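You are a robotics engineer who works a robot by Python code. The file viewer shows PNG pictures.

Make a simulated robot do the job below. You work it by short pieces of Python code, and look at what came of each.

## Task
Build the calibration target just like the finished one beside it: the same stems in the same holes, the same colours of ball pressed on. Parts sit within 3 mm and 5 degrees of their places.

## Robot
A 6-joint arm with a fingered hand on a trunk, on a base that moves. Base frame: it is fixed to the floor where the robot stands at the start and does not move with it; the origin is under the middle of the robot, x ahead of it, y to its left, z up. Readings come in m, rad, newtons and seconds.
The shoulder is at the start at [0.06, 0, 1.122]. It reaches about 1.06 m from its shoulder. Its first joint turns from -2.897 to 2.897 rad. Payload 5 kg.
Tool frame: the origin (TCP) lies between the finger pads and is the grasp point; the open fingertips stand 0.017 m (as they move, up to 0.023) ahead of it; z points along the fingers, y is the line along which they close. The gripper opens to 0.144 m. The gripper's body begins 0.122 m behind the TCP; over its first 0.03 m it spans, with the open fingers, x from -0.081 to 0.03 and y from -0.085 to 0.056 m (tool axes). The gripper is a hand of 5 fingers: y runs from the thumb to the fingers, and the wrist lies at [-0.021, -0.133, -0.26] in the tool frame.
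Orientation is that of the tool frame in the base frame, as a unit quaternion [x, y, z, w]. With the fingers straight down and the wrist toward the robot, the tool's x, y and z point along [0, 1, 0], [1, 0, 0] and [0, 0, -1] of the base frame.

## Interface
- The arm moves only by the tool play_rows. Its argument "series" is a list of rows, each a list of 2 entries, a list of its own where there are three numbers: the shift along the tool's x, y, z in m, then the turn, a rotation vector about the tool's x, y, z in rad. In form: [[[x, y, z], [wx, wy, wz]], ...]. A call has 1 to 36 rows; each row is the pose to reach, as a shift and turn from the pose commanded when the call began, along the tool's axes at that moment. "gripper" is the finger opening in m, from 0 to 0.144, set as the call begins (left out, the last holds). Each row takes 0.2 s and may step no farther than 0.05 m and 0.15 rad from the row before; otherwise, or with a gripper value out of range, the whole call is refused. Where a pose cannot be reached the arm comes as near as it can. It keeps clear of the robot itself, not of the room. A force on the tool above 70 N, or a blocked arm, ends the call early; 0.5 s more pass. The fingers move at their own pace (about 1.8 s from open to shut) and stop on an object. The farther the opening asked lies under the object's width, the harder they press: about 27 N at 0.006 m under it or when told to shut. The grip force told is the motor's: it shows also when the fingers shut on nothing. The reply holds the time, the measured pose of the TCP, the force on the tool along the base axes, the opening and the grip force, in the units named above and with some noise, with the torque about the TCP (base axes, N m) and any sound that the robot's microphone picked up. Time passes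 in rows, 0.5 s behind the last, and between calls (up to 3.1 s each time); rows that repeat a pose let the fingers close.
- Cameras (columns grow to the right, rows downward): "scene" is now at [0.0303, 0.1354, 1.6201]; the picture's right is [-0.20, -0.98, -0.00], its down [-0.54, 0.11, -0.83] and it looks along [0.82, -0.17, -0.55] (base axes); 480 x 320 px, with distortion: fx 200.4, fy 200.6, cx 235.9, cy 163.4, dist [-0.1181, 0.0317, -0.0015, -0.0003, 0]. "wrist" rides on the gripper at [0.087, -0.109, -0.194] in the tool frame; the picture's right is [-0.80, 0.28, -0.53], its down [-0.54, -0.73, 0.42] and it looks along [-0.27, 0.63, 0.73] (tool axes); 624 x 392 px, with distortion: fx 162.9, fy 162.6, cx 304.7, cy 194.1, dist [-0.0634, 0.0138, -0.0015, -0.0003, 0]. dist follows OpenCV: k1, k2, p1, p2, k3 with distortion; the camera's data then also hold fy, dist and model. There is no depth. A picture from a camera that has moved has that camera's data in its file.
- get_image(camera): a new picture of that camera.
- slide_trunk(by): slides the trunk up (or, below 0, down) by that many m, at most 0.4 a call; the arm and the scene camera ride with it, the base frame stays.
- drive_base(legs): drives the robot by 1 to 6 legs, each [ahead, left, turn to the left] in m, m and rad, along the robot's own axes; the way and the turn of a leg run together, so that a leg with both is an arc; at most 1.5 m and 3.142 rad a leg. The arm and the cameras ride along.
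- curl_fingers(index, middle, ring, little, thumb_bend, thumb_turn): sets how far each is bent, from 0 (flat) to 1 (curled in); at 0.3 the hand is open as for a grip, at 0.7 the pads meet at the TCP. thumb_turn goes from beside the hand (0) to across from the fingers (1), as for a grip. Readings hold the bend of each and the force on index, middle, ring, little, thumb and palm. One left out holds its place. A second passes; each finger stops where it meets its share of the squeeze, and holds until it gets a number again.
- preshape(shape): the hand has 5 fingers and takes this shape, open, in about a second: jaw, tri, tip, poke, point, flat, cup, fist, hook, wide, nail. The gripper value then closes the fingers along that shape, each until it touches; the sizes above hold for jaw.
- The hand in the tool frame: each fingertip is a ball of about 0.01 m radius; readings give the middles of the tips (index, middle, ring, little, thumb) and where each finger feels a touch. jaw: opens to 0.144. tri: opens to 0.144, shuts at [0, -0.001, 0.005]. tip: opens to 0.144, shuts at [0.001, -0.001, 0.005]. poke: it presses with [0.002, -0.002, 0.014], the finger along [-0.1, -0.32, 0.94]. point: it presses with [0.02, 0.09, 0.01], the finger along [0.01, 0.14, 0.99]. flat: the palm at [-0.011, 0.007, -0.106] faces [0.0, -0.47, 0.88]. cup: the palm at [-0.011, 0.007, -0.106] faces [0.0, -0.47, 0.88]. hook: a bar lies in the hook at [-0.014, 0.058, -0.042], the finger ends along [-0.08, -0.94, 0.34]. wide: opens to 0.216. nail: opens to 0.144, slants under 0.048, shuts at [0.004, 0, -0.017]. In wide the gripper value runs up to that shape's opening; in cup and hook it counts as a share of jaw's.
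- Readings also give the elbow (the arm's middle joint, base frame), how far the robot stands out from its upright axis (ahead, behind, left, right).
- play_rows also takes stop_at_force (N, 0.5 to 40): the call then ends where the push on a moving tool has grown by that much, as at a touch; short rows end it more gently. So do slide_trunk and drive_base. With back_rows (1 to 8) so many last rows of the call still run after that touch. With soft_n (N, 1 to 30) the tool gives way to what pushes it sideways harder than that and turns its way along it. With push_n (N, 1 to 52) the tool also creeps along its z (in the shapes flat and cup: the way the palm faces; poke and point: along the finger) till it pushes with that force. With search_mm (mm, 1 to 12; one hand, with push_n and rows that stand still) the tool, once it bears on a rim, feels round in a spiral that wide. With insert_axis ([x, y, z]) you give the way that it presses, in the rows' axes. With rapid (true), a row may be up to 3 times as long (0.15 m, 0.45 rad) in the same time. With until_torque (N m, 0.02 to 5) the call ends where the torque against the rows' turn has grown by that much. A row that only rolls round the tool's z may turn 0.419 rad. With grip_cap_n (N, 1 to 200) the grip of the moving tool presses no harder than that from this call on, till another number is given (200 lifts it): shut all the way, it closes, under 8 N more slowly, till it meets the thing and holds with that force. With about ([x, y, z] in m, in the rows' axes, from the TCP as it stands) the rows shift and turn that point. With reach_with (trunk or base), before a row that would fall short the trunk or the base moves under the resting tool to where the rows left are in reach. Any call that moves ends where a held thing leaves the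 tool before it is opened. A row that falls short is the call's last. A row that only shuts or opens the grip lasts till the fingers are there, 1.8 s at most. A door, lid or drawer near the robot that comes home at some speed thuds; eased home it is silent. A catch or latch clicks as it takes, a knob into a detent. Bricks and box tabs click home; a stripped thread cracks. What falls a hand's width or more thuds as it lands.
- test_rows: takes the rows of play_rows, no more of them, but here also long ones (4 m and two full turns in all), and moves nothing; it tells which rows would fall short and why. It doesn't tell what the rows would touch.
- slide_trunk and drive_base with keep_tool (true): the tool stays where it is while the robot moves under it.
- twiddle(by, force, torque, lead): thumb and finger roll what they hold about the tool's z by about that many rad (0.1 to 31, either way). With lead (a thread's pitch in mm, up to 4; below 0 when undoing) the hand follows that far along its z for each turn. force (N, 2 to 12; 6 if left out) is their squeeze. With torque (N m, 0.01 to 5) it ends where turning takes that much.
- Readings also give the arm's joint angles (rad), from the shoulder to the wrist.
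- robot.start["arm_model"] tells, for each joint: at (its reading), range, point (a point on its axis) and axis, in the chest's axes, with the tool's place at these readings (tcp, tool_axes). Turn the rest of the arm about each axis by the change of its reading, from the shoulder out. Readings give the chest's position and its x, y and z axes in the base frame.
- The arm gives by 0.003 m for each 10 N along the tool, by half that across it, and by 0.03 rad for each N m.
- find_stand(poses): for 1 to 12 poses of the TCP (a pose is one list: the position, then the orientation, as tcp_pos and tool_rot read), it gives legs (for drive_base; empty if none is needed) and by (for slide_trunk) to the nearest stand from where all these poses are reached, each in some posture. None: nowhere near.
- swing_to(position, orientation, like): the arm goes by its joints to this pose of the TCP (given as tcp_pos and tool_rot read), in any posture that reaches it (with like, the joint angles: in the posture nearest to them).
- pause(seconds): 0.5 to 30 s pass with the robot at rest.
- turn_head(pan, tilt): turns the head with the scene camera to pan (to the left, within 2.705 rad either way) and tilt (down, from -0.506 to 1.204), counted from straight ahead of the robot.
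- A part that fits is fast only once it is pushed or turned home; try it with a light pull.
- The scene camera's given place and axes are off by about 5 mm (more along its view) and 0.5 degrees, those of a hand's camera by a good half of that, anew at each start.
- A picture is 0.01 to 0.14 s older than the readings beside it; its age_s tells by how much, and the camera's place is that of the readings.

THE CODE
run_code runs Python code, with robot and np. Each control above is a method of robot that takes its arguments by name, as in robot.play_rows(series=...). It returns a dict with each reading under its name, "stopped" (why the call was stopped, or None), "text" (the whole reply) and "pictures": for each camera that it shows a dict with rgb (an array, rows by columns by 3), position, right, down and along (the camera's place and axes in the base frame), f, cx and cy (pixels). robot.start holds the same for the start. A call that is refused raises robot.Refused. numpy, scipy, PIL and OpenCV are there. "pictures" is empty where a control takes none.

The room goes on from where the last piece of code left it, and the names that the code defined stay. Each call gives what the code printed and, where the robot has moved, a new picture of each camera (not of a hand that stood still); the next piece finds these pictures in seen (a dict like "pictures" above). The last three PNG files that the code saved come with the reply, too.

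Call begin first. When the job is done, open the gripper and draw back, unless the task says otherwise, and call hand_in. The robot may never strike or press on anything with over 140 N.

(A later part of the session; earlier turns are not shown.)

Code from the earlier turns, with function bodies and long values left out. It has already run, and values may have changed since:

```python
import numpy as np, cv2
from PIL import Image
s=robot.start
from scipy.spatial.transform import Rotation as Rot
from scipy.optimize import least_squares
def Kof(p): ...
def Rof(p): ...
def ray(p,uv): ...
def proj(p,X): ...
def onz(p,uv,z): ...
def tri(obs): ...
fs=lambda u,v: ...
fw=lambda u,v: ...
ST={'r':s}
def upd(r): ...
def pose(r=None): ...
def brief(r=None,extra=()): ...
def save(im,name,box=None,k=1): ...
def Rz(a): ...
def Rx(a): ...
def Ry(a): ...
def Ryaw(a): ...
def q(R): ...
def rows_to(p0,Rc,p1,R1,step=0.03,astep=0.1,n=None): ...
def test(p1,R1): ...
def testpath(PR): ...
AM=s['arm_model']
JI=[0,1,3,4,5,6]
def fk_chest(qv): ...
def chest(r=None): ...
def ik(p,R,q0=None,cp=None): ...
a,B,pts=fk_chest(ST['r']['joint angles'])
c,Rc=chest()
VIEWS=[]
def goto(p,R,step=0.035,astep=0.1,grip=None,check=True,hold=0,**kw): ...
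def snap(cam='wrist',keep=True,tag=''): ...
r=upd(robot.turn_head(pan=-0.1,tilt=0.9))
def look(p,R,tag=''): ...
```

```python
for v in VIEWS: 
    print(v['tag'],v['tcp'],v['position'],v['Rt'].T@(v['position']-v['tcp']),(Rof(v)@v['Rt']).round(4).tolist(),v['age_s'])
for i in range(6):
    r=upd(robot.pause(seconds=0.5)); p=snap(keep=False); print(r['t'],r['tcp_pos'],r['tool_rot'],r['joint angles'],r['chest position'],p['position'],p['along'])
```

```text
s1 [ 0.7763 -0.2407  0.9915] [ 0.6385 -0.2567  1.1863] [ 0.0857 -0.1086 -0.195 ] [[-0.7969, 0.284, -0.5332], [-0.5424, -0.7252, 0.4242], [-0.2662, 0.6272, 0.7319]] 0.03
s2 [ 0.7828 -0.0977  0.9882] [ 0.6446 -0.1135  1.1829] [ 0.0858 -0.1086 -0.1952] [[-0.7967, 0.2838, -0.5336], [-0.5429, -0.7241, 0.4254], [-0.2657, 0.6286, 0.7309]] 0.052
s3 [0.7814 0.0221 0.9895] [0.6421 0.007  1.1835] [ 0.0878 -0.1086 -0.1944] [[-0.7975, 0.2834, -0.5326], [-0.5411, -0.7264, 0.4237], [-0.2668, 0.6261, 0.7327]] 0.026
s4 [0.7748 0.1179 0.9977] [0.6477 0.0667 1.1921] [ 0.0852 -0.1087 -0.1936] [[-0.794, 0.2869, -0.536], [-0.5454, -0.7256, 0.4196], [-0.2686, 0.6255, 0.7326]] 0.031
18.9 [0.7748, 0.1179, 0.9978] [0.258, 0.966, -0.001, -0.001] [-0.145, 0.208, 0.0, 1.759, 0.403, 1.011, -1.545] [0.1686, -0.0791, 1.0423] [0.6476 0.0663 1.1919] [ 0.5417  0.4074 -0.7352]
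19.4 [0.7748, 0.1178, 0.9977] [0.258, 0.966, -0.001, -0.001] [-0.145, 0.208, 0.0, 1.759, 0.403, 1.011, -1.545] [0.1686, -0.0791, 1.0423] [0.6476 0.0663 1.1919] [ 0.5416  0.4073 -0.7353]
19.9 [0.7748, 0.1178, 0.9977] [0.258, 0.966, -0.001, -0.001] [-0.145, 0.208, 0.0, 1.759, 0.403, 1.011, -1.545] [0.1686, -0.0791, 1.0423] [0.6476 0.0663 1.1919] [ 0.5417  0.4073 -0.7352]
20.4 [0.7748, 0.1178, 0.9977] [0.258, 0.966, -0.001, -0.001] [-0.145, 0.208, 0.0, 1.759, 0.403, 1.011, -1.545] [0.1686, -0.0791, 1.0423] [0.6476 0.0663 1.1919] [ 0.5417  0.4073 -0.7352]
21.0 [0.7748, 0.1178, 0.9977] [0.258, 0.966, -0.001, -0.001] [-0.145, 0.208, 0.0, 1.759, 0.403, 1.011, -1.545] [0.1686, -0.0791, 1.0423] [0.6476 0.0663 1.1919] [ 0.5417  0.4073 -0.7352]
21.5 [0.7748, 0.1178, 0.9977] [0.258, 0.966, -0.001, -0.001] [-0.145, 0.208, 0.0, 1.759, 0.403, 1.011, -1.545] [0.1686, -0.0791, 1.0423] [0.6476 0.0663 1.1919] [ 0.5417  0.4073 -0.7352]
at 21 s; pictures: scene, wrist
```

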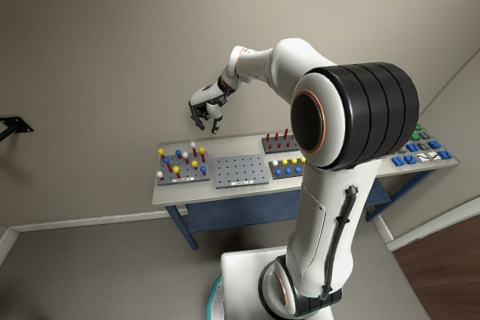

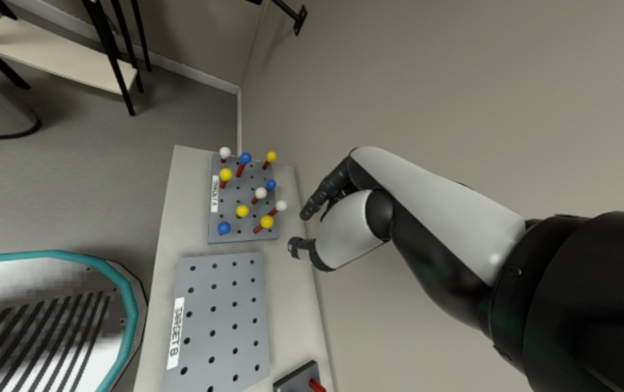

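```python
def raw(d,w=(0,0,0),n=1,hold=0,**kw):
    d=np.array(d,float);w=np.array(w,float)
    rows=[[(d*(i+1)/n).tolist(),(w*(i+1)/n).tolist()] for i in range(n)]
    rows+=[rows[-1]]*hold
    return upd(robot.play_rows(series=rows,**kw))
p0,Rc=pose()
def rep(tag):
    r=ST['r'];p,R=pose();print(tag,r['t'],(Rc.T@(p-p0)*1000).round(1),(Rot.from_matrix(Rc.T@R).as_rotvec()*1000).round(1),r['joint angles'],r['chest position'])
raw([0,0,0],hold=3);rep('zero')
raw([0,0,0],hold=3);rep('zero')
for d in ([0.001,0,0],[0.001,0,0],[-0.002,0,0],[0,0.002,0],[0,-0.002,0],[0,0,-0.02],[0,0,0.02],[0,-0.05,0],[0,0.05,0]):
    raw(d,n=max(1,int(np.linalg.norm(d)/0.01)));rep(d); upd(robot.pause(seconds=0.5));rep('   ')
```

```text
zero 22.3 [0. 0. 0.] [0. 0. 0.] [-0.145, 0.208, 0.0, 1.759, 0.403, 1.011, -1.545] [0.1686, -0.0791, 1.0423]
zero 23.2 [0. 0. 0.] [0. 0. 0.] [-0.145, 0.208, 0.0, 1.759, 0.403, 1.011, -1.545] [0.1686, -0.0791, 1.0423]
[0.001, 0, 0] 23.7 [-0.7  2.1 -1.2] [ 0.5  1.9 -0. ] [-0.147, 0.206, 0.0, 1.758, 0.401, 1.012, -1.541] [0.1686, -0.079, 1.0423]
    24.2 [-0.7  2.1 -1.3] [0. 0. 0.] [-0.147, 0.206, 0.0, 1.758, 0.401, 1.012, -1.541] [0.1686, -0.0791, 1.0423]
[0.001, 0, 0] 24.5 [-0.7  2.1 -1.3] [0. 0. 0.] [-0.147, 0.206, 0.0, 1.758, 0.401, 1.012, -1.541] [0.1686, -0.0791, 1.0423]
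    25.0 [-0.7  2.1 -1.2] [0. 0. 0.] [-0.147, 0.206, 0.0, 1.758, 0.401, 1.012, -1.541] [0.1686, -0.0791, 1.0423]
[-0.002, 0, 0] 25.5 [-1.4  0.5 -1.9] [ 0.5  1.9 -0. ] [-0.143, 0.208, 0.0, 1.754, 0.4, 1.018, -1.543] [0.1686, -0.0791, 1.0423]
    26.0 [-1.5  0.5 -1.8] [ 0.5  1.9 -0. ] [-0.143, 0.208, 0.0, 1.754, 0.398, 1.018, -1.543] [0.1686, -0.0791, 1.0423]
[0, 0.002, 0] 26.5 [-3.2  3.8 -1.1] [ 2.4  1.4 -0. ] [-0.147, 0.215, 0.0, 1.745, 0.396, 1.018, -1.538] [0.1687, -0.079, 1.0423]
    27.0 [-3.1  3.8 -1.4] [ 0.5  1.9 -0. ] [-0.147, 0.215, 0.0, 1.745, 0.398, 1.018, -1.539] [0.1686, -0.0791, 1.0423]
[0, -0.002, 0] 27.5 [-2.1  2.5 -2.7] [0. 0. 0.] [-0.143, 0.211, 0.0, 1.745, 0.396, 1.019, -1.541] [0.1686, -0.0791, 1.0423]
    28.0 [-2.1  2.6 -2.6] [0. 0. 0.] [-0.143, 0.213, 0.0, 1.745, 0.396, 1.019, -1.541] [0.1686, -0.0791, 1.0423]
[0, 0, -0.02] 28.9 [ -3.8   1.6 -21.1] [0. 0. 0.] [-0.141, 0.199, 0.0, 1.714, 0.361, 1.065, -1.522] [0.1686, -0.0791, 1.0423]
    29.4 [ -3.7   1.5 -21. ] [0. 0. 0.] [-0.141, 0.199, 0.0, 1.714, 0.361, 1.065, -1.522] [0.1686, -0.0791, 1.0423]
[0, 0, 0.02] 30.3 [-1.5  1.2 -0.2] [ 2.4  1.4 -0. ] [-0.143, 0.211, 0.0, 1.754, 0.4, 1.016, -1.545] [0.1686, -0.0791, 1.0423]
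    30.8 [-1.6  1.2 -0.5] [0. 0. 0.] [-0.143, 0.211, 0.0, 1.754, 0.4, 1.016, -1.545] [0.1686, -0.0791, 1.0423]
[0, -0.05, 0] 32.1 [ -1.7 -50.6  -1.4] [0. 0. 0.] [-0.059, 0.129, 0.0, 1.854, 0.417, 1.056, -1.651] [0.1685, -0.0793, 1.0423]
    32.6 [ -1.5 -50.3  -1.3] [0. 0. 0.] [-0.061, 0.131, 0.0, 1.85, 0.412, 1.058, -1.648] [0.1685, -0.0792, 1.0423]
[0, 0.05, 0] 34.0 [-1.8  0.6 -1.1] [ 2.4  1.4 -0. ] [-0.145, 0.213, 0.0, 1.749, 0.394, 1.019, -1.539] [0.1687, -0.079, 1.0423]
    34.5 [-2.   0.3 -1.5] [-1.9  0.5 -0. ] [-0.143, 0.211, 0.0, 1.752, 0.4, 1.016, -1.543] [0.1686, -0.0791, 1.0423]
at 35 s; pictures: scene, wrist
```

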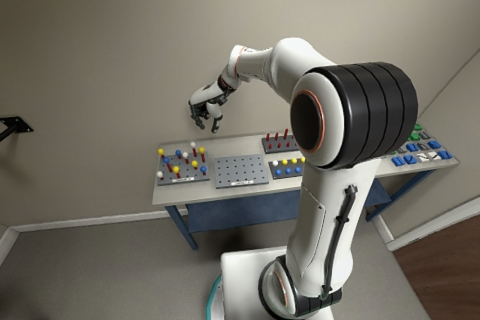

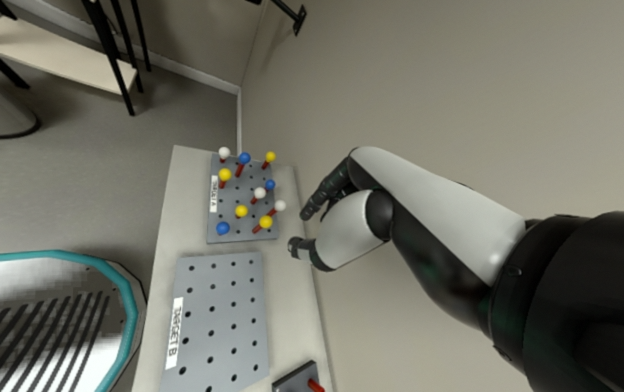

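```python
CMD={}
p,R=pose(); CMD['p']=p.copy(); CMD['R']=R.copy()
def go(p,R=None,step=0.03,astep=0.09,grip=None,check=True,hold=0,n=None,**kw):
    """move commanded pose to p,R (tracked)"""
    if R is None: R=CMD['R']
    p=np.array(p,float)
    rows=rows_to(CMD['p'],CMD['R'],p,R,step,astep,n); rows+=[rows[-1]]*hold
    assert len(rows)<=36,len(rows)
    if check:
        t=robot.test_rows(series=rows)['text']
        if not t.startswith('every row'): raise RuntimeError(t)
    if grip is not None: kw['gripper']=grip
    r=upd(robot.play_rows(series=rows,**kw))
    if r['stopped'] or 'push_n' in kw or 'soft_n' in kw:
        if r['stopped']: print('STOPPED',r['stopped'])
        CMD['p'],CMD['R']=pose()
    else: CMD['p']=p.copy();CMD['R']=R.copy()
    return r
def look(p,R,tag=''):
    go(p,R); upd(robot.pause(seconds=0.6)); v=snap(tag=tag); v['cmd']=(CMD['p'].copy(),CMD['R'].copy())
    print(tag,((v['tcp']-CMD['p'])*1000).round(1),(Rot.from_matrix(v['Rt']@CMD['R'].T).as_rotvec()*1000).round(1),ST['r']['joint angles'])
    return v
look([0.76,0.20,1.0],Ryaw(70),'a1')
look([0.78,0.26,0.99],Ryaw(45),'a2')
look([0.76,0.10,1.0],Ryaw(90),'a3')
look([0.74,0.0,0.96],Ryaw(90),'b1')
look([0.74,-0.03,0.90],Ryaw(70),'b2')
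look([0.78,-0.03,0.90],Ryaw(45),'b3')
look([0.70,-0.04,0.88],Ryaw(45),'b4')
look([0.72,-0.08,0.93],Ryaw(25),'b5')
look([0.72,-0.20,0.93],Ryaw(10),'b6')
save(VIEWS[-8]['rgb'],'a.png',(100,50,400,392),3);save(VIEWS[-4]['rgb'],'b.png',(100,50,400,392),3);save(VIEWS[-1]['rgb'],'c.png',(50,0,400,300),3)
```

```text
a1 [ 3.7 -0.8 -3. ] [-1.3  4.3 -2.6] [-0.281, 0.276, 0.0, 1.669, 0.384, 1.058, -1.569]
a2 [ 2.7 -0.8  0.7] [-2.2  5.2 -5. ] [-0.452, 0.274, 0.0, 1.688, 0.183, 0.689, -0.75]
a3 [ 3.7  0.3 -1.9] [-6. -2. -2.] [-0.087, 0.349, 0.0, 1.569, 0.257, 1.477, -2.145]
b1 [ 2.  -0.6  2. ] [ 0.  2. -2.] [0.096, 0.325, 0.0, 1.693, 0.234, 1.513, -2.363]
b2 [0.9 0.  0.9] [-2.3 -1.6  1.3] [0.162, 0.288, 0.0, 1.908, 0.48, 1.15, -2.173]
b3 [ 1.2 -1.   0.8] [ 3.7 -1.5  1.4] [0.124, 0.25, 0.0, 1.962, 0.641, 0.805, -1.735]
b4 [ 0.9 -0.4  4.9] [-3.7  1.5  1.4] [0.171, 0.086, 0.0, 2.222, 0.737, 0.763, -1.873]
b5 [2.8 1.3 1.4] [-2.3  3.8  2.8] [0.188, -0.019, 0.0, 2.203, 0.592, 0.628, -1.367]
b6 [-0.6  0.6  2.4] [-3.1  2.6  2.4] [0.419, 0.003, 0.0, 2.176, 0.581, 0.607, -1.323]
at 52 s; pictures: scene, wrist, a.png, b.png, c.png
```

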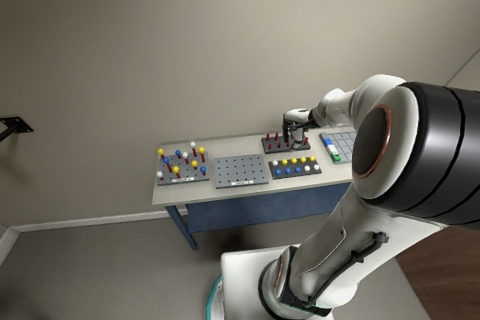

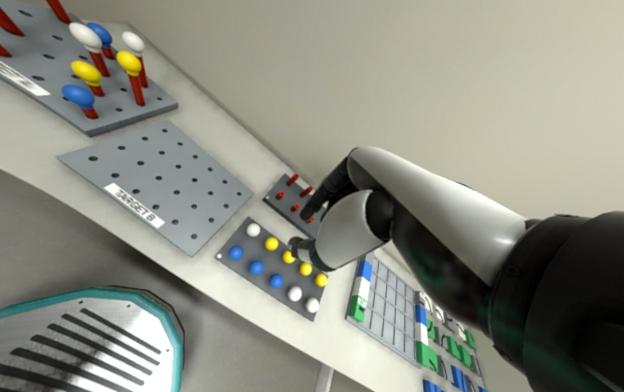

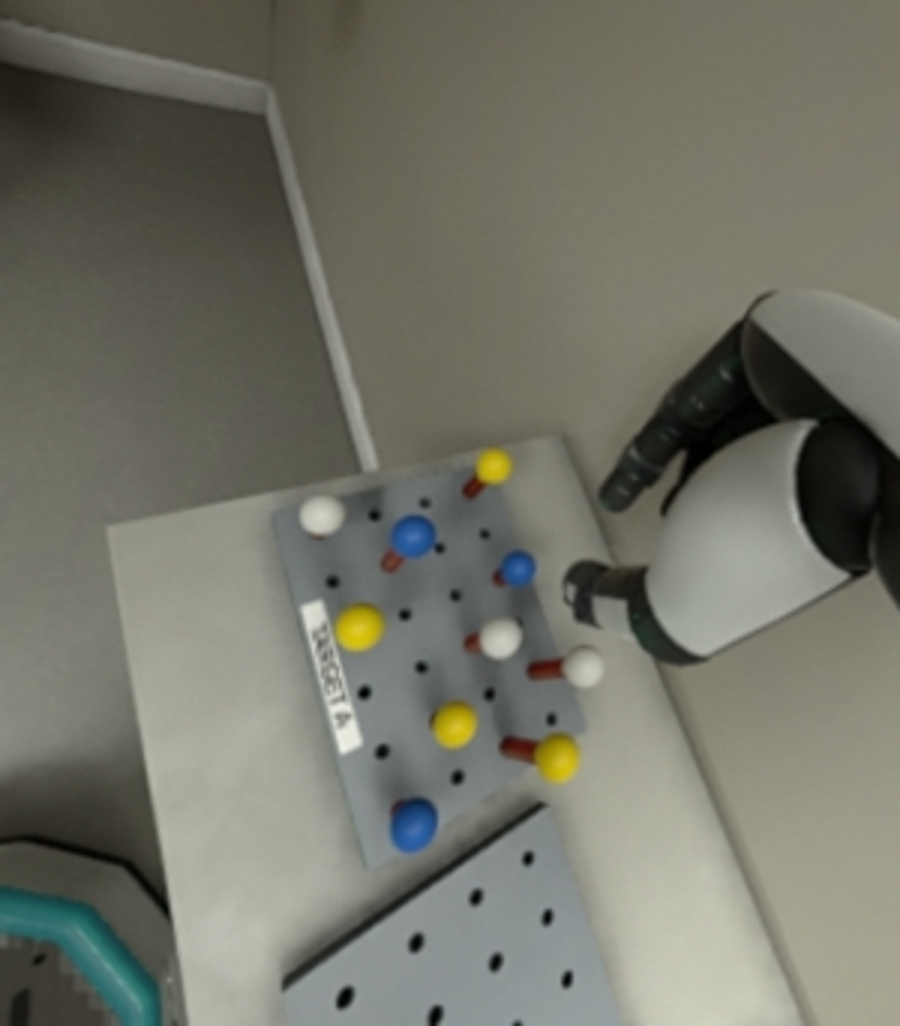

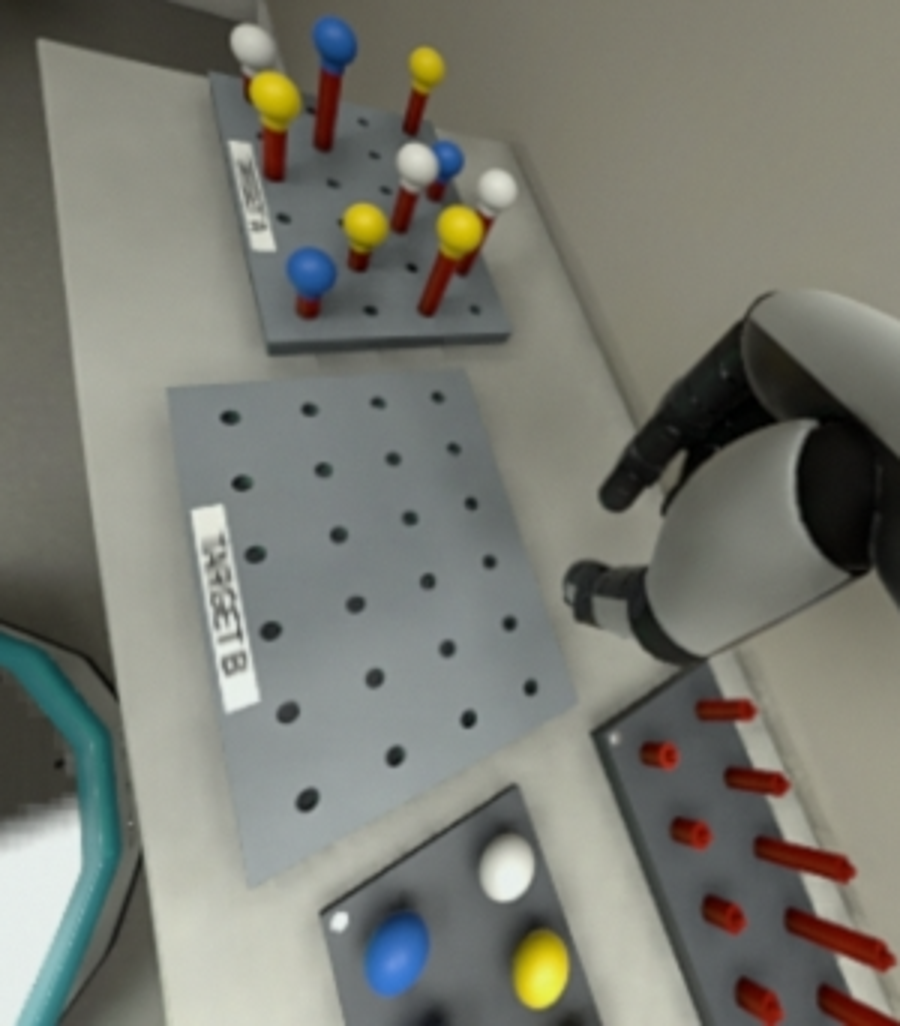

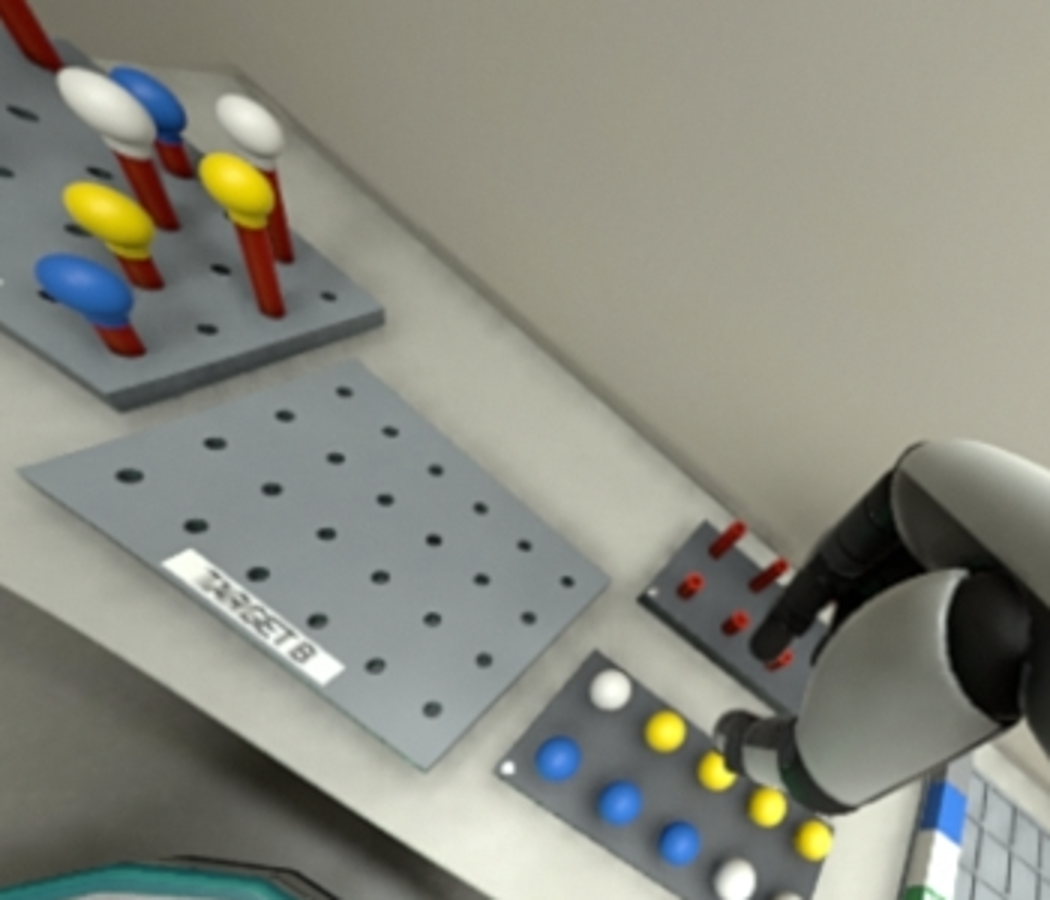

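```python
HULL=np.array([[0,0.027,0.008,0.011],[0,-0.028,0.005,0.011],[0.005,0.055,-0.03,0.014],[0.01,0.06,-0.07,0.02],[-0.07,0.06,-0.08,0.02],[-0.07,0.0,-0.07,0.015],[0,-0.06,-0.04,0.02],[0,-0.07,-0.1,0.03],[0.087,-0.109,-0.194,0.045],[-0.021,-0.133,-0.26,0.07]])
def hull(p,R):
    X=HULL[:,:3]@R.T+p; return 'minz %.3f maxx %.3f'%((X[:,2]-HULL[:,3]).min(),(X[:,0]+HULL[:,3]).max())
plan=[([0.74,-0.30,0.95],Ryaw(20),'c1'),([0.76,-0.36,0.96],Ryaw(50),'c2'),([0.74,-0.30,0.95],Ryaw(80),'c3'),
([0.76,-0.22,0.96],Ry(-25)@Ryaw(55),'c4'),([0.72,-0.15,0.95],Rx(25)@Ryaw(70),'c5'),([0.70,-0.08,0.95],Rx(25)@Ryaw(70),'c6'),
([0.72,-0.02,0.95],Ry(20)@Ryaw(60),'c7'),([0.74,-0.08,0.95],Rx(-20)@Ryaw(60),'c8'),([0.78,-0.05,0.95],Ry(-25)@Ryaw(50),'c9')]
qq=None
for p,R,t in plan:
    qq,e=ik(np.array(p),R,qq);print(t,hull(np.array(p),R),qq[JI].round(2),round(e,3))
print(testpath([(p,R) for p,R,t in plan]))
```

```text
c1 minz 0.931 maxx 0.840 [ 0.63  0.21  1.89  0.51  0.95 -1.7 ] 0.0
c2 minz 0.941 maxx 0.872 [ 0.71  0.53  1.41  0.23  1.54 -2.25] 0.0
c3 minz 0.931 maxx 0.839 [ 0.61  0.57  1.37 -0.    1.85 -2.71] 0.0
c4 minz 0.938 maxx 0.829 [ 0.61  0.17  2.04  0.86  1.17 -2.76] 0.0
c5 minz 0.923 maxx 0.826 [ 0.57  0.48  1.71  0.39  1.84 -2.68] 0.0
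c6 minz 0.923 maxx 0.806 [ 0.47  0.36  1.9   0.51  1.71 -2.64] 0.0
c7 minz 0.927 maxx 0.853 [ 0.12  0.34  1.7   0.17  1.45 -1.73] 0.0
c8 minz 0.923 maxx 0.851 [ 0.06  0.12  1.92  0.07  0.97 -1.61] 0.0
c9 minz 0.927 maxx 0.850 [ 0.22  0.04  2.25  1.29  0.76 -2.59] 0.0
every row is in reach
at 52 s; pictures: scene, wrist
```

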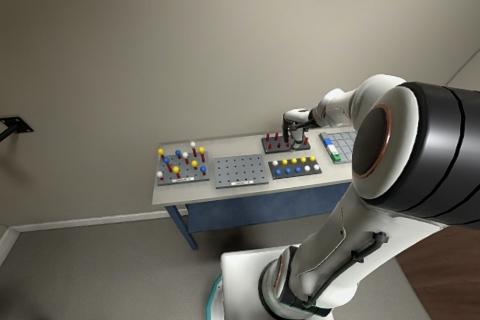

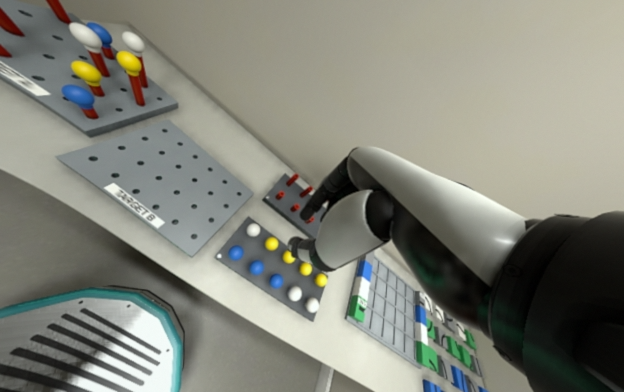

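```python
V={v['tag']:v for v in VIEWS}
cr=lambda u,v,x0=100,y0=50,k=3:(x0+(u+.5)/k-.5,y0+(v+.5)/k-.5)
print('skirting bottom',onz(V['a2'],[cr(264,115),cr(362,467)],0.0))
print('table back corner',tri([(V['a2'],cr(562,436)),(V['b3'],cr(510,138)),(V['s4'],cr(585,497,100,0))]))
print('table front corner',tri([(V['a2'],cr(108,527)),(V['b3'],cr(39,40)),(V['s4'],cr(226,434,100,0))]))
print('back edge',onz(V['b3'],[cr(640,430),cr(790,790)],0.82), onz(V['s1'],[cr(560,520,100,0),cr(800,1120,100,0)],0.82))
for p,R,t in plan: look(p,R,t)
V={v['tag']:v for v in VIEWS}
save(V['c2']['rgb'],'a.png',(100,50,400,392),3);save(V['c4']['rgb'],'b.png',(100,50,400,392),3);save(V['c8']['rgb'],'c.png',(100,50,400,392),3)
```

```text
skirting bottom [[0.8509 1.841  0.    ]
 [0.8947 0.6768 0.    ]]
table back corner (array([0.9011, 0.378 , 0.8169]), [0.5156679396159994, 0.3744514614994032, 0.29922873065545197])
table front corner (array([0.5797, 0.3722, 0.8027]), [0.9162902559918, 0.7347562584150285, 0.9279360767662979])
back edge [[ 0.9085  0.0503  0.82  ]
 [ 0.9084 -0.2275  0.82  ]] [[ 0.919  -0.0518  0.82  ]
 [ 0.9239 -0.6014  0.82  ]]
c1 [0.7 0.3 0.4] [-3.3  2.3 -0.9] [0.621, 0.206, 0.0, 1.885, 0.508, 0.942, -1.695]
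c2 [-0.5  0.3  2.1] [-0.7 -1.9 -4.2] [0.705, 0.517, 0.0, 1.415, 0.232, 1.531, -2.248]
c3 [0.7 0.2 1.1] [0.2 2.  2.3] [0.604, 0.567, 0.0, 1.36, -0.012, 1.855, -2.71]
c4 [-0.6 -1.5  2.4] [-2.9  3.6  7.5] [0.616, 0.171, 0.0, 2.03, 0.848, 1.182, -2.749]
c5 [2.5 0.1 1.3] [-2.2  0.5  3.4] [0.564, 0.485, 0.0, 1.705, 0.391, 1.843, -2.679]
c6 [ 2.4 -2.5  0.8] [-2.2  0.5  3.4] [0.473, 0.363, 0.0, 1.888, 0.504, 1.716, -2.632]
c7 [2.7 2.6 0.7] [-5.2 -2.3 -1.4] [0.117, 0.342, 0.0, 1.696, 0.166, 1.447, -1.719]
c8 [2.8 1.2 1.9] [-3.8  2.6 -2.8] [0.056, 0.124, 0.0, 1.909, 0.058, 0.974, -1.6]
c9 [1.6 0.9 2.7] [-0.7  1.5 -4.5] [0.216, 0.035, 0.0, 2.239, 1.281, 0.749, -2.576]
at 73 s; pictures: scene, wrist, a.png, b.png, c.png
```

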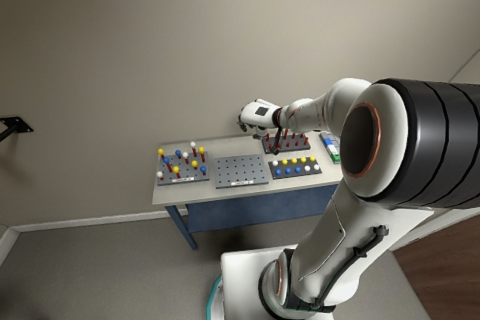

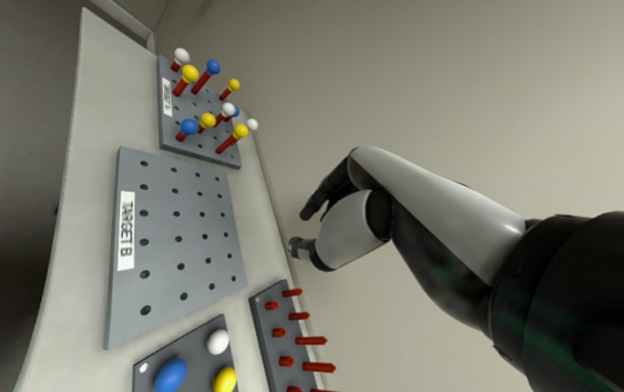

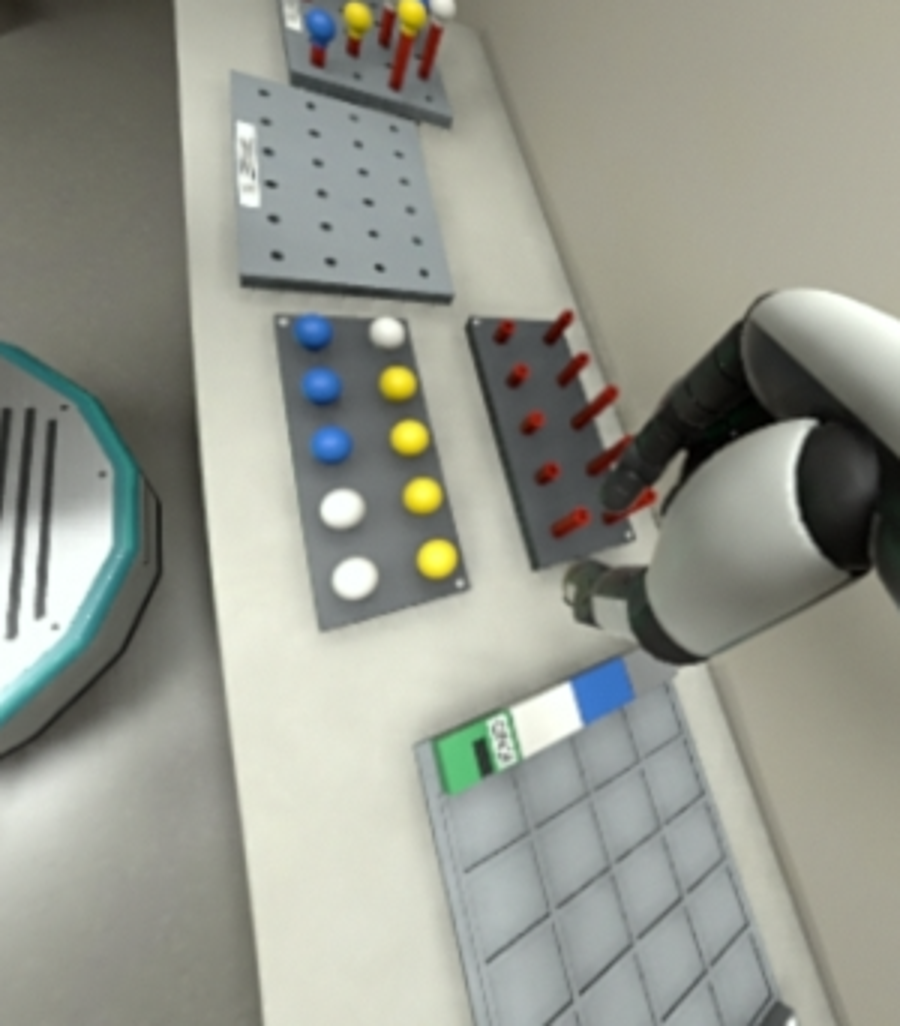

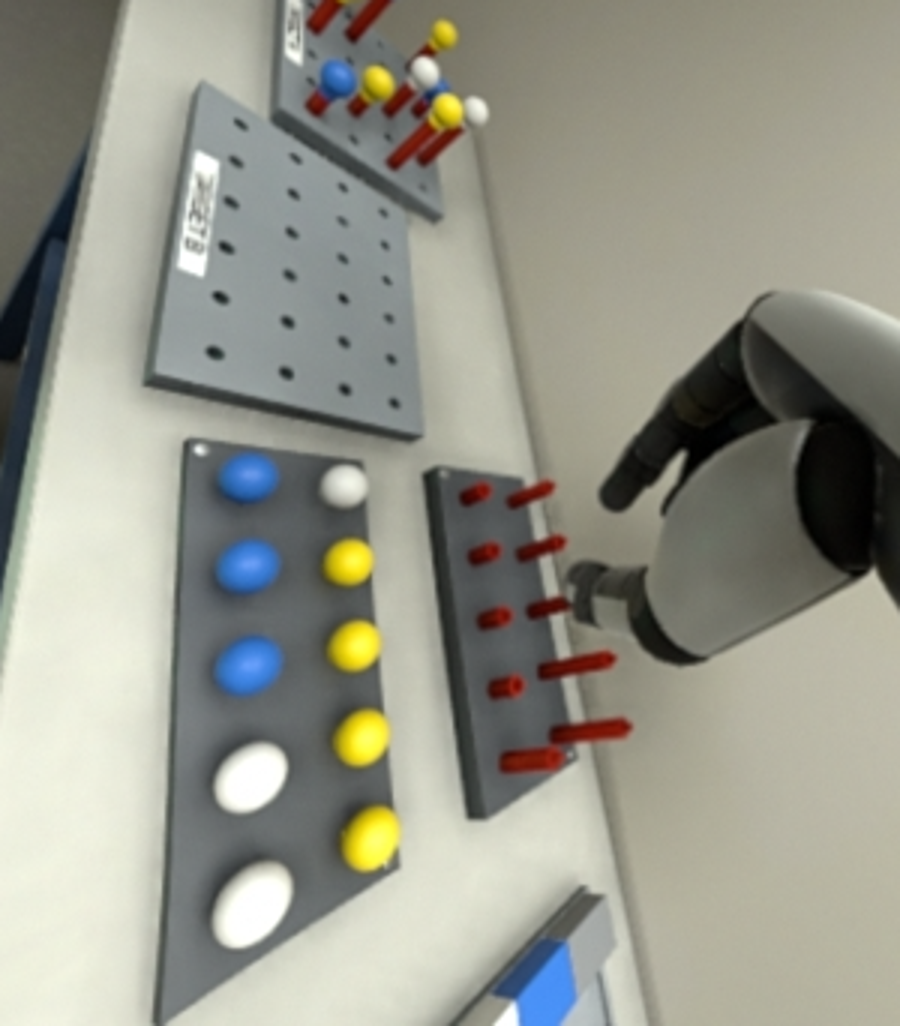

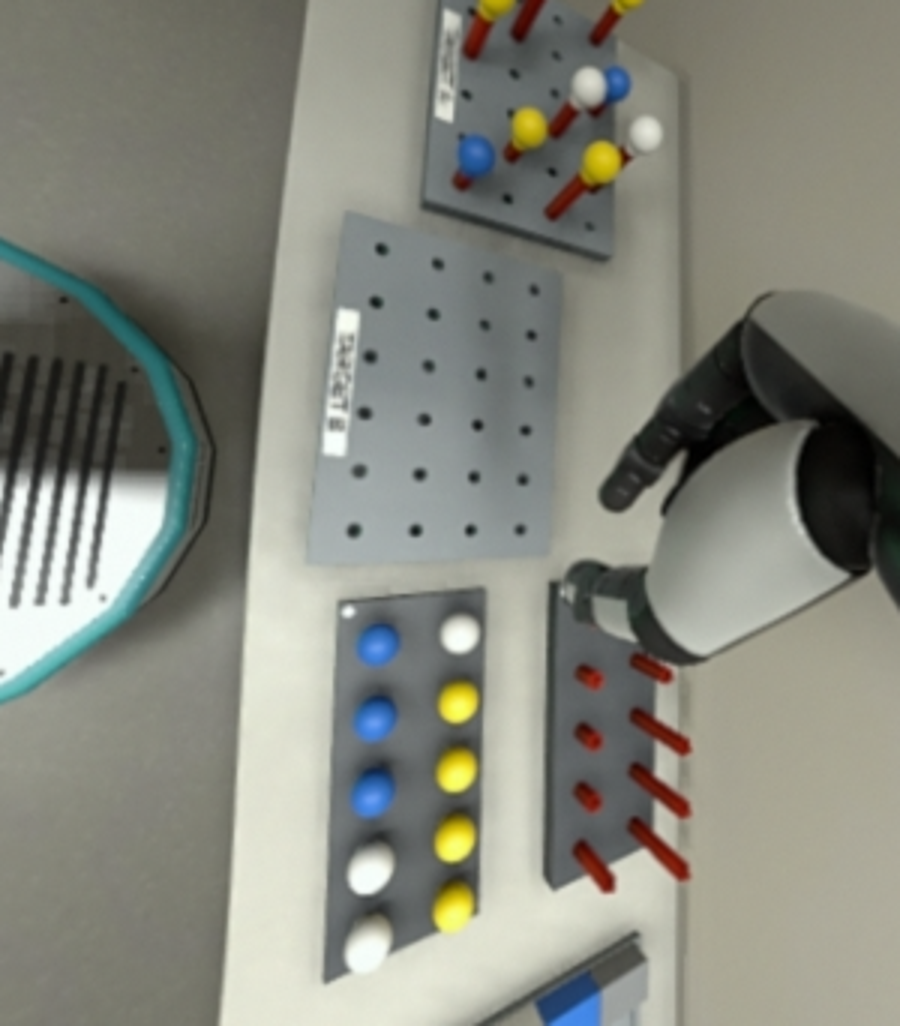

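```python
from scipy import ndimage as ndi
def gray(v): return v['rgb'].astype(float).mean(2)
def grid(g): # x0,y0,z,yaw,pitch
    c,r_=np.meshgrid(np.arange(6),np.arange(4),indexing='ij')
    L=np.c_[r_.ravel()*g[4],-c.ravel()*g[4]]
    ca,sa=np.cos(g[3]),np.sin(g[3])
    return np.c_[g[0]+ca*L[:,0]-sa*L[:,1],g[1]+sa*L[:,0]+ca*L[:,1],np.full(24,g[2])]
def rect(v,cx,cy,z,half=0.01,res=0.0004,img=None):
    a=np.arange(-half,half+1e-9,res); X,Y=np.meshgrid(a,a,indexing='ij')
    uv=proj(v,np.c_[cx+X.ravel(),cy+Y.ravel(),np.full(X.size,z)])
    img=gray(v) if img is None else img
    return ndi.map_coordinates(img,[uv[:,1],uv[:,0]],order=1,cval=np.nan).reshape(X.shape),X,Y
def findhole(v,P,img,half=0.011):
    P=np.array(P,float)
    for it in range(3):
        I,X,Y=rect(v,P[0],P[1],P[2],half if it==0 else 0.008,img=img)
        if np.isnan(I).any(): return None
        rr=np.hypot(X,Y)
        if it==0:
            G=ndi.gaussian_filter(I,4);i=np.unravel_index(G.argmin(),G.shape);P[:2]+=X[i],Y[i];continue
        ring=I[(rr>0.0062)&(rr<0.008)];bg=np.median(ring)
        if ring.std()>0.12*bg or bg<60: return None
        w=np.clip((bg-I)/bg-0.1,0,0.3)*(rr<0.0062)
        if w.max()<0.2: return None
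        P[:2]+=(w*X).sum()/w.sum(),(w*Y).sum()/w.sum()
    return proj(v,P)[0]
gB=np.array([0.640,0.088,0.832,0,0.036])
print([tri([(V['b3'],cr(*a)),(V['c8'],cr(*b)),(V['c4'],cr(*c_))]) for a,b,c_ in [((230,417),(381,248),(241,124)),((308,800),(353,530),(215,352)),((531,687),(520,530),(394,403))]])
```

```text
[(array([0.644 , 0.0942, 0.8222]), [2.3362647457581875, 0.938396438827271, 0.9045909608611105]), (array([ 0.6459, -0.0861,  0.8216]), [2.5652302840985195, 1.126261774133999, 0.8770596558056792]), (array([ 0.7534, -0.0852,  0.8226]), [1.6880291305043467, 0.8933146293497549, 0.45623101135429767])]
at 73 s; pictures: none, as the robot has not moved
```

```python
gB=np.array([0.644,0.094,0.822,0.008,0.036])
CAL=np.zeros(10) # dpos(cam axes), drot(cam axes), df, dcx, dcy, dk1
def cal(v,c=None):
    c=CAL if c is None else c
    Rw=Rof(v).T # cam->base
    w=dict(v); w['position']=np.array(v['position'])+Rw@c[:3]
    Rn=Rw@Rot.from_rotvec(c[3:6]).as_matrix()
    w['right'],w['down'],w['along']=Rn.T
    w['f']=v['f']*(1+c[6]);w['fy']=v['fy']*(1+c[6]);w['cx']=v['cx']+c[7];w['cy']=v['cy']+c[8]
    d=np.array(v['dist'],float).copy();d[0]+=c[9];w['dist']=d
    return w
HM=None
def collect(views,g):
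    O=[]
    for i,v in enumerate(views):
        w=cal(v);img=gray(v)
        for j,P in enumerate(grid(g)):
            d=P-w['position']
            if d@w['along']<0.1 or np.linalg.norm(d)>0.48: continue
            uv=findhole(w,P,img)
            if uv is not None: O.append((i,j,uv[0],uv[1]))
    return np.array(O)
def ba(views,O,g,nc=6):
    def f(x):
        c=np.zeros(10);c[:nc]=x[5:];G=grid(x[:5]);out=[]
        for i in np.unique(O[:,0]).astype(int):
            m=O[:,0]==i;out.append((proj(cal(views[i],c),G[O[m,1].astype(int)])-O[m,2:]).ravel())
        return np.concatenate(out)
    o=least_squares(f,np.r_[g,CAL[:nc]],loss='soft_l1',f_scale=0.3,x_scale=np.r_[[1e-3]*11,[1e-3,.2,.2,1e-3]][:5+nc])
    return o
for it in range(3):
    O=collect(VIEWS,gB);o=ba(VIEWS,O,gB);gB=o.x[:5];CAL[:6]=o.x[5:]
    print(len(O),gB,CAL*1000,np.sqrt((o.fun**2).mean()),np.median(abs(o.fun)))
res=o.fun.reshape(-1,2)
for i in np.unique(O[:,0]).astype(int):
    m=O[:,0]==i;print(VIEWS[i]['tag'],m.sum(),res[m].mean(0).round(2),res[m].std(0).round(2))
o2=ba(VIEWS,O,gB,10);print(o2.x[:5],o2.x[5:]*1000,np.sqrt((o2.fun**2).mean()))
```

```text
436 [0.646  0.0903 0.8184 0.0065 0.0359] [-1.7641  1.3644  2.8787 -8.2694  1.1863 -1.1355  0.      0.      0.      0.    ] 0.42969808685882427 0.24937040393581356
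437 [0.6459 0.0903 0.8184 0.0065 0.0359] [-1.7702  1.3709  2.881  -8.2525  1.1523 -1.1151  0.      0.      0.      0.    ] 0.4296691537978285 0.2493861564511093
437 [0.6459 0.0903 0.8184 0.0065 0.0359] [-1.7702  1.3709  2.881  -8.2525  1.1523 -1.1151  0.      0.      0.      0.    ] 0.42966901063041785 0.24938515950117335
s1 17 [ 0.13 -0.47] [0.04 0.08]
s2 24 [-0.15 -0.38] [0.07 0.12]
s3 24 [0.77 0.56] [0.08 0.08]
s4 22 [-0.02 -1.17] [0.07 0.21]
a1 13 [ 0.1  -0.44] [0.06 0.12]
a2 6 [0.45 1.05] [0.05 0.13]
a3 24 [-0.17  0.29] [0.16 0.12]
b1 24 [-0.18 -0.1 ] [0.1  0.06]
b2 24 [-0.21 -0.05] [0.1 0.1]
b3 24 [-0.55 -0.06] [0.08 0.08]
b4 19 [ 0.4  -0.48] [0.07 0.08]
b5 23 [0.13 0.24] [0.07 0.06]
b6 24 [-0.27  0.83] [0.09 0.09]
c1 22 [ 0.1  -0.16] [0.17 0.06]
c2 6 [ 0.3  -0.11] [0.03 0.05]
c3 7 [ 0.14 -0.03] [0.07 0.04]
c4 24 [-0.14  0.33] [0.07 0.04]
c5 21 [ 0.01 -0.09] [0.07 0.08]
c6 23 [-0.72  0.3 ] [0.19 0.06]
c7 18 [ 0.46 -0.01] [0.08 0.14]
c8 24 [0.77 0.46] [0.06 0.05]
c9 24 [ 0.11 -0.19] [0.13 0.05]
[0.646  0.0905 0.8183 0.0066 0.0359] [   -3.2803     1.1273     4.8712    -9.384     -8.1267    -0.9795    -2.7096 -2259.7333    59.2615     2.6374] 0.42321210705969664
at 73 s; pictures: none, as the robot has not moved
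```

```python
# nominal mount
Ms=[Rot.from_matrix(v['Rt'].T@Rof(v).T) for v in VIEWS]
MR=Rot.concatenate(Ms).mean().as_matrix()  # cam->tool
Mp=np.mean([(Rof(v).T@MR.T).T@(v['position']-v['tcp']) for v in VIEWS],axis=0)
print(MR.T,Mp,np.std([(Rof(v).T@MR.T).T@(v['position']-v['tcp']) for v in VIEWS],axis=0))
def toolof(v):
    R=Rof(v).T@MR.T; return v['position']-R@Mp,R
def moved(w,x,about):
    Rm=Rot.from_rotvec(x[3:6]).as_matrix();u=dict(w)
    u['position']=about+x[:3]+Rm@(w['position']-about)
    u['right'],u['down'],u['along']=(Rm@Rof(w).T).T
    return u
def pnp(v,X,uv,prior=(0.003,0.004),sig=0.1):
    w=cal(v);tp,_=toolof(v)
    f=lambda x:np.r_[((proj(moved(w,x,tp),X)-uv)/sig).ravel(),x[:3]/prior[0],x[3:]/prior[1]]
    o=least_squares(f,np.zeros(6),x_scale=1e-3,loss='soft_l1',f_scale=2)
    return o.x,moved(w,o.x,tp),np.sqrt((o.fun[:-6]**2).mean())*sig
for i in np.unique(O[:,0]).astype(int):
    m=O[:,0]==i;x,_,e=pnp(VIEWS[i],grid(gB)[O[m,1].astype(int)],O[m,2:]);print(VIEWS[i]['tag'],m.sum(),(x*1000).round(1),round(e,3))
T=[]
base=np.array([0.76,-0.03,0.90])
go(base,Ryaw(50))
for d in ([0,0,0],[0,0,0],[0.002,0,0],[0.004,0,0],[0,0,0],[0,0.003,0],[0,0,0],[0,0,0.02],[0,0,0],[0,0,-0.02],[0,0,0],[-0.03,0,0],[0,0,0]):
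    go(base+d,check=False);upd(robot.pause(seconds=0.5));v=snap(keep=False);T.append(v)
    Oo=collect([v],gB);x,_,e=pnp(v,grid(gB)[Oo[:,1].astype(int)],Oo[:,2:]);tp,R=toolof(v)
    print(d,len(Oo),'read-cmd',((v['tcp']-CMD['p'])*1000).round(1),'cam-cmd',((tp-CMD['p'])*1000).round(1),'corr',(x*1000).round(1),'true-cmd',((tp+x[:3]-CMD['p'])*1000).round(1),round(e,3))
```

```text
[[-0.7965  0.2834 -0.5341]
 [-0.5422 -0.7255  0.4238]
 [-0.2674  0.6272  0.7316]] [ 0.0866 -0.1083 -0.1947] [0.0009 0.0009 0.0009]
s1 17 [ 0.9  0.7  0.2  0.6  3.1 -0.2] 0.039
s2 24 [ 0.6  0.9 -0.6 -0.6  4.5 -1.4] 0.045
s3 24 [ 0.7 -1.2 -0.2 -1.5 -2.4 -0.2] 0.053
s4 22 [-0.1  1.   0.6  4.9  0.3  1. ] 0.057
a1 13 [ 0.3 -0.1 -0.   3.5  1.3  0.4] 0.039
a2 6 [-0.4 -1.7  0.5  0.4 -0.2  2.6] 0.041
a3 24 [ 0.9 -0.2  0.1 -1.5  5.2  0.3] 0.068
b1 24 [-0.6 -0.   0.  -0.  -1.  -1.5] 0.063
b2 24 [-0.3  0.2 -0.9  1.2 -1.5 -1. ] 0.052
b3 24 [-0.4  0.5 -0.6 -1.2  3.1  0.5] 0.059
b4 19 [ 0.6  0.7  0.9 -2.2 -0.6 -0. ] 0.048
b5 23 [-0.3 -0.5  0.4 -0.7 -1.1  0.4] 0.055
b6 24 [-0.9 -1.1 -1.3  3.2  1.2  0.7] 0.039
c1 22 [ 1.2 -0.4  0.5  0.6  3.1  2.5] 0.037
c2 6 [ 0.4 -0.1  0.3  0.4  0.9 -1. ] 0.024
c3 7 [ 0.   0.1  0.1  0.2  0.3 -1.2] 0.056
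c4 24 [-0.3 -0.5  0.3 -2.3  0.2 -0.7] 0.047
c5 21 [-0.3  0.5  0.1 -1.2 -0.8 -1.7] 0.059
c6 23 [-2.   0.2 -0.8 -3.1 -3.7 -2.9] 0.062
c7 18 [ 1.2  0.1 -1.2  0.1  1.4  0.7] 0.047
c8 24 [ 1.1 -0.7  1.1 -1.3 -2.  -0.3] 0.054
c9 24 [-0.4  0.5  0.8 -2.3 -2.5  0.6] 0.062
[0, 0, 0] 24 read-cmd [ 1.5 -0.4  2.1] cam-cmd [-0.1  0.2  1.4] corr [ 0.5  0.2 -0.3  0.8 -1.7 -0.2] true-cmd [0.3 0.3 1.1] 0.057
[0, 0, 0] 24 read-cmd [ 1.5 -0.4  2.1] cam-cmd [-0.1  0.2  1.4] corr [ 0.5  0.1 -0.3  1.2 -1.6 -0. ] true-cmd [0.4 0.3 1.1] 0.051
[0.002, 0, 0] 24 read-cmd [1.5 0.9 1. ] cam-cmd [1.3 1.6 1.9] corr [ 0.  -0.2 -0.6 -0.9 -1.3 -1.5] true-cmd [1.3 1.4 1.3] 0.058
[0.004, 0, 0] 24 read-cmd [0.4 0.6 0.5] cam-cmd [ 0.7 -0.5  0.8] corr [ 0.5  1.2 -0.4 -0.4 -1.9  1.3] true-cmd [1.2 0.7 0.4] 0.057
[0, 0, 0] 24 read-cmd [ 2.4 -0.5  0.6] cam-cmd [-0.2  0.2  0.4] corr [ 1.9  0.5  0.1 -0.5 -2.4 -1. ] true-cmd [1.7 0.6 0.5] 0.061
[0, 0.003, 0] 24 read-cmd [1.6 1.6 0.2] cam-cmd [1.7 0.8 2.1] corr [-0.1 -0.2 -1.3 -0.6 -1.5 -0.9] true-cmd [1.6 0.6 0.8] 0.052
[0, 0, 0] 24 read-cmd [1.9 0.8 2.7] cam-cmd [0.7 1.7 1.5] corr [ 0.2 -0.9  0.7 -1.5 -1.3 -0.5] true-cmd [0.9 0.8 2.2] 0.065
[0, 0, 0.02] 24 read-cmd [-0.5 -0.6  2.8] cam-cmd [2.5 1.2 2. ] corr [-1.6 -0.5  0.3 -2.6 -0.8 -0.3] true-cmd [0.9 0.7 2.3] 0.059
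[0, 0, 0] 24 read-cmd [ 0.2 -0.5  2.9] cam-cmd [ 0.6 -1.5  2.9] corr [ 0.9  0.3 -0.6 -2.5 -1.8  1. ] true-cmd [ 1.5 -1.2  2.3] 0.051
[0, 0, -0.02] 24 read-cmd [ 2.2 -1.   3.5] cam-cmd [ 1.4 -1.   3. ] corr [-0.  -0.4 -0.1 -0.7 -1.4  0.1] true-cmd [ 1.4 -1.4  2.9] 0.055
[0, 0, 0] 24 read-cmd [ 0.7 -0.7  0.9] cam-cmd [ 1.  -1.4  0.9] corr [ 0.2  0.3  0.4  0.2 -1.9 -2.3] true-cmd [ 1.2 -1.   1.3] 0.054
[-0.03, 0, 0] 23 read-cmd [1.8 2.  1.2] cam-cmd [ 0.8 -0.1  2.3] corr [ 0.8  1.1 -1.4 -1.9 -2.1  1. ] true-cmd [1.6 0.9 0.9] 0.061
[0, 0, 0] 24 read-cmd [1.8 0.9 0.7] cam-cmd [ 1.2  0.5 -0.3] corr [ 0.4  0.8  0.7  1.3 -2.  -0.5] true-cmd [1.7 1.3 0.4] 0.066
at 89 s; pictures: scene, wrist
```

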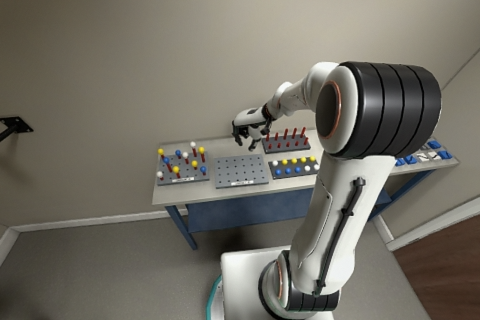

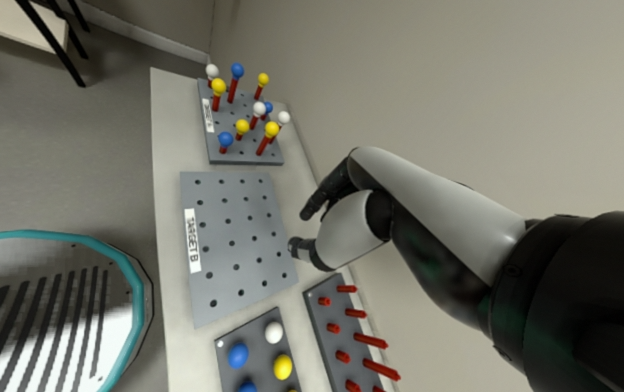

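```python
VIEWS+=T
for i,v in enumerate(T): v['tag']='t%d'%i
V={v['tag']:v for v in VIEWS}
O=collect(VIEWS,gB)
from scipy.sparse import lil_matrix
def fullba(views,O,g,nc=6,ps=(0.0006,0.002)):
    ids=np.unique(O[:,0]).astype(int)
    tps={i:toolof(views[i])[0] for i in ids}
    def f(x):
        c=np.zeros(10);c[:nc]=x[5:5+nc];G=grid(x[:5]);out=[]
        for k,i in enumerate(ids):
            m=O[:,0]==i;d=x[5+nc+6*k:5+nc+6*k+6]
            out.append((proj(moved(cal(views[i],c),d,tps[i]),G[O[m,1].astype(int)])-O[m,2:]).ravel()/0.07)
            out.append((d[:3]-(views[i]['tcp']-tps[i])/2)/ps[0]);out.append(d[3:]/ps[1])
        return np.concatenate(out)
    x0=np.r_[g,CAL[:nc],np.zeros(6*len(ids))]
    o=least_squares(f,x0,x_scale='jac',loss='soft_l1',f_scale=2,max_nfev=15)
    C=np.linalg.inv(o.jac.T@o.jac)
    return o,ids,np.sqrt(np.diag(C))
o,ids,sd=fullba(VIEWS,O,gB);print(o.x[:5],o.x[5:11]*1000,sd[:11]*1000,o.cost)
o2,_,sd2=fullba(VIEWS,O,gB,10);print(o2.x[:5],o2.x[5:15]*1000,sd2[:15]*1000,o2.cost)
def vcam(w,P,half=0.03,n=300,up=np.array([0,0,1.]),img=None,order=3):
    d=np.array(P)-w['position'];d/=np.linalg.norm(d);e1=np.cross(d,up);e1/=np.linalg.norm(e1);e2=np.cross(d,e1)
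    a=np.linspace(-half,half,n);A,B=np.meshgrid(a,a)
    uv=proj(w,np.array(P)+A.ravel()[:,None]*e1+B.ravel()[:,None]*e2)
    img=w['rgb'] if img is None else img
    return np.stack([ndi.map_coordinates(img[...,k].astype(float),[uv[:,1],uv[:,0]],order=order).reshape(n,n) for k in range(3)],-1).clip(0,255).astype(np.uint8)
tiles=[vcam(cal(V[t]),P,0.06,450) for t,P in [('c9',[0.83,-0.18,0.84]),('c9',[0.83,-0.26,0.85]),('c4',[0.82,-0.30,0.85]),('b6',[0.72,0.16,0.85]),('c9',[0.68,-0.16,0.825]),('b4',[0.70,0.16,0.85])]]
Image.fromarray(np.vstack([np.hstack(tiles[:3]),np.hstack(tiles[3:])])).save('a.png')
```

```text
[0.6464 0.09   0.8184 0.006  0.0359] [-1.3853  1.4801  2.9661 -8.9408  2.0125 -1.2859] [0.4291 0.4289 0.6867 0.9745 0.0348 0.5685 0.4947 0.562  0.6841 0.6362 0.7776] 473.32159554686666
[0.6462 0.0901 0.8182 0.0059 0.036 ] [  -1.7456    1.4401    2.9718   -7.9907   -2.3265   -0.3155    0.6413 -825.1792 -269.3774    0.9089] [  0.4316   0.4246   0.6746   0.9589   0.0354   0.5618   0.4874   0.7323   1.011    1.2145   0.7672   1.3483 183.1253 136.874    0.3168] 368.63699386837686
at 89 s; pictures: a.png
```

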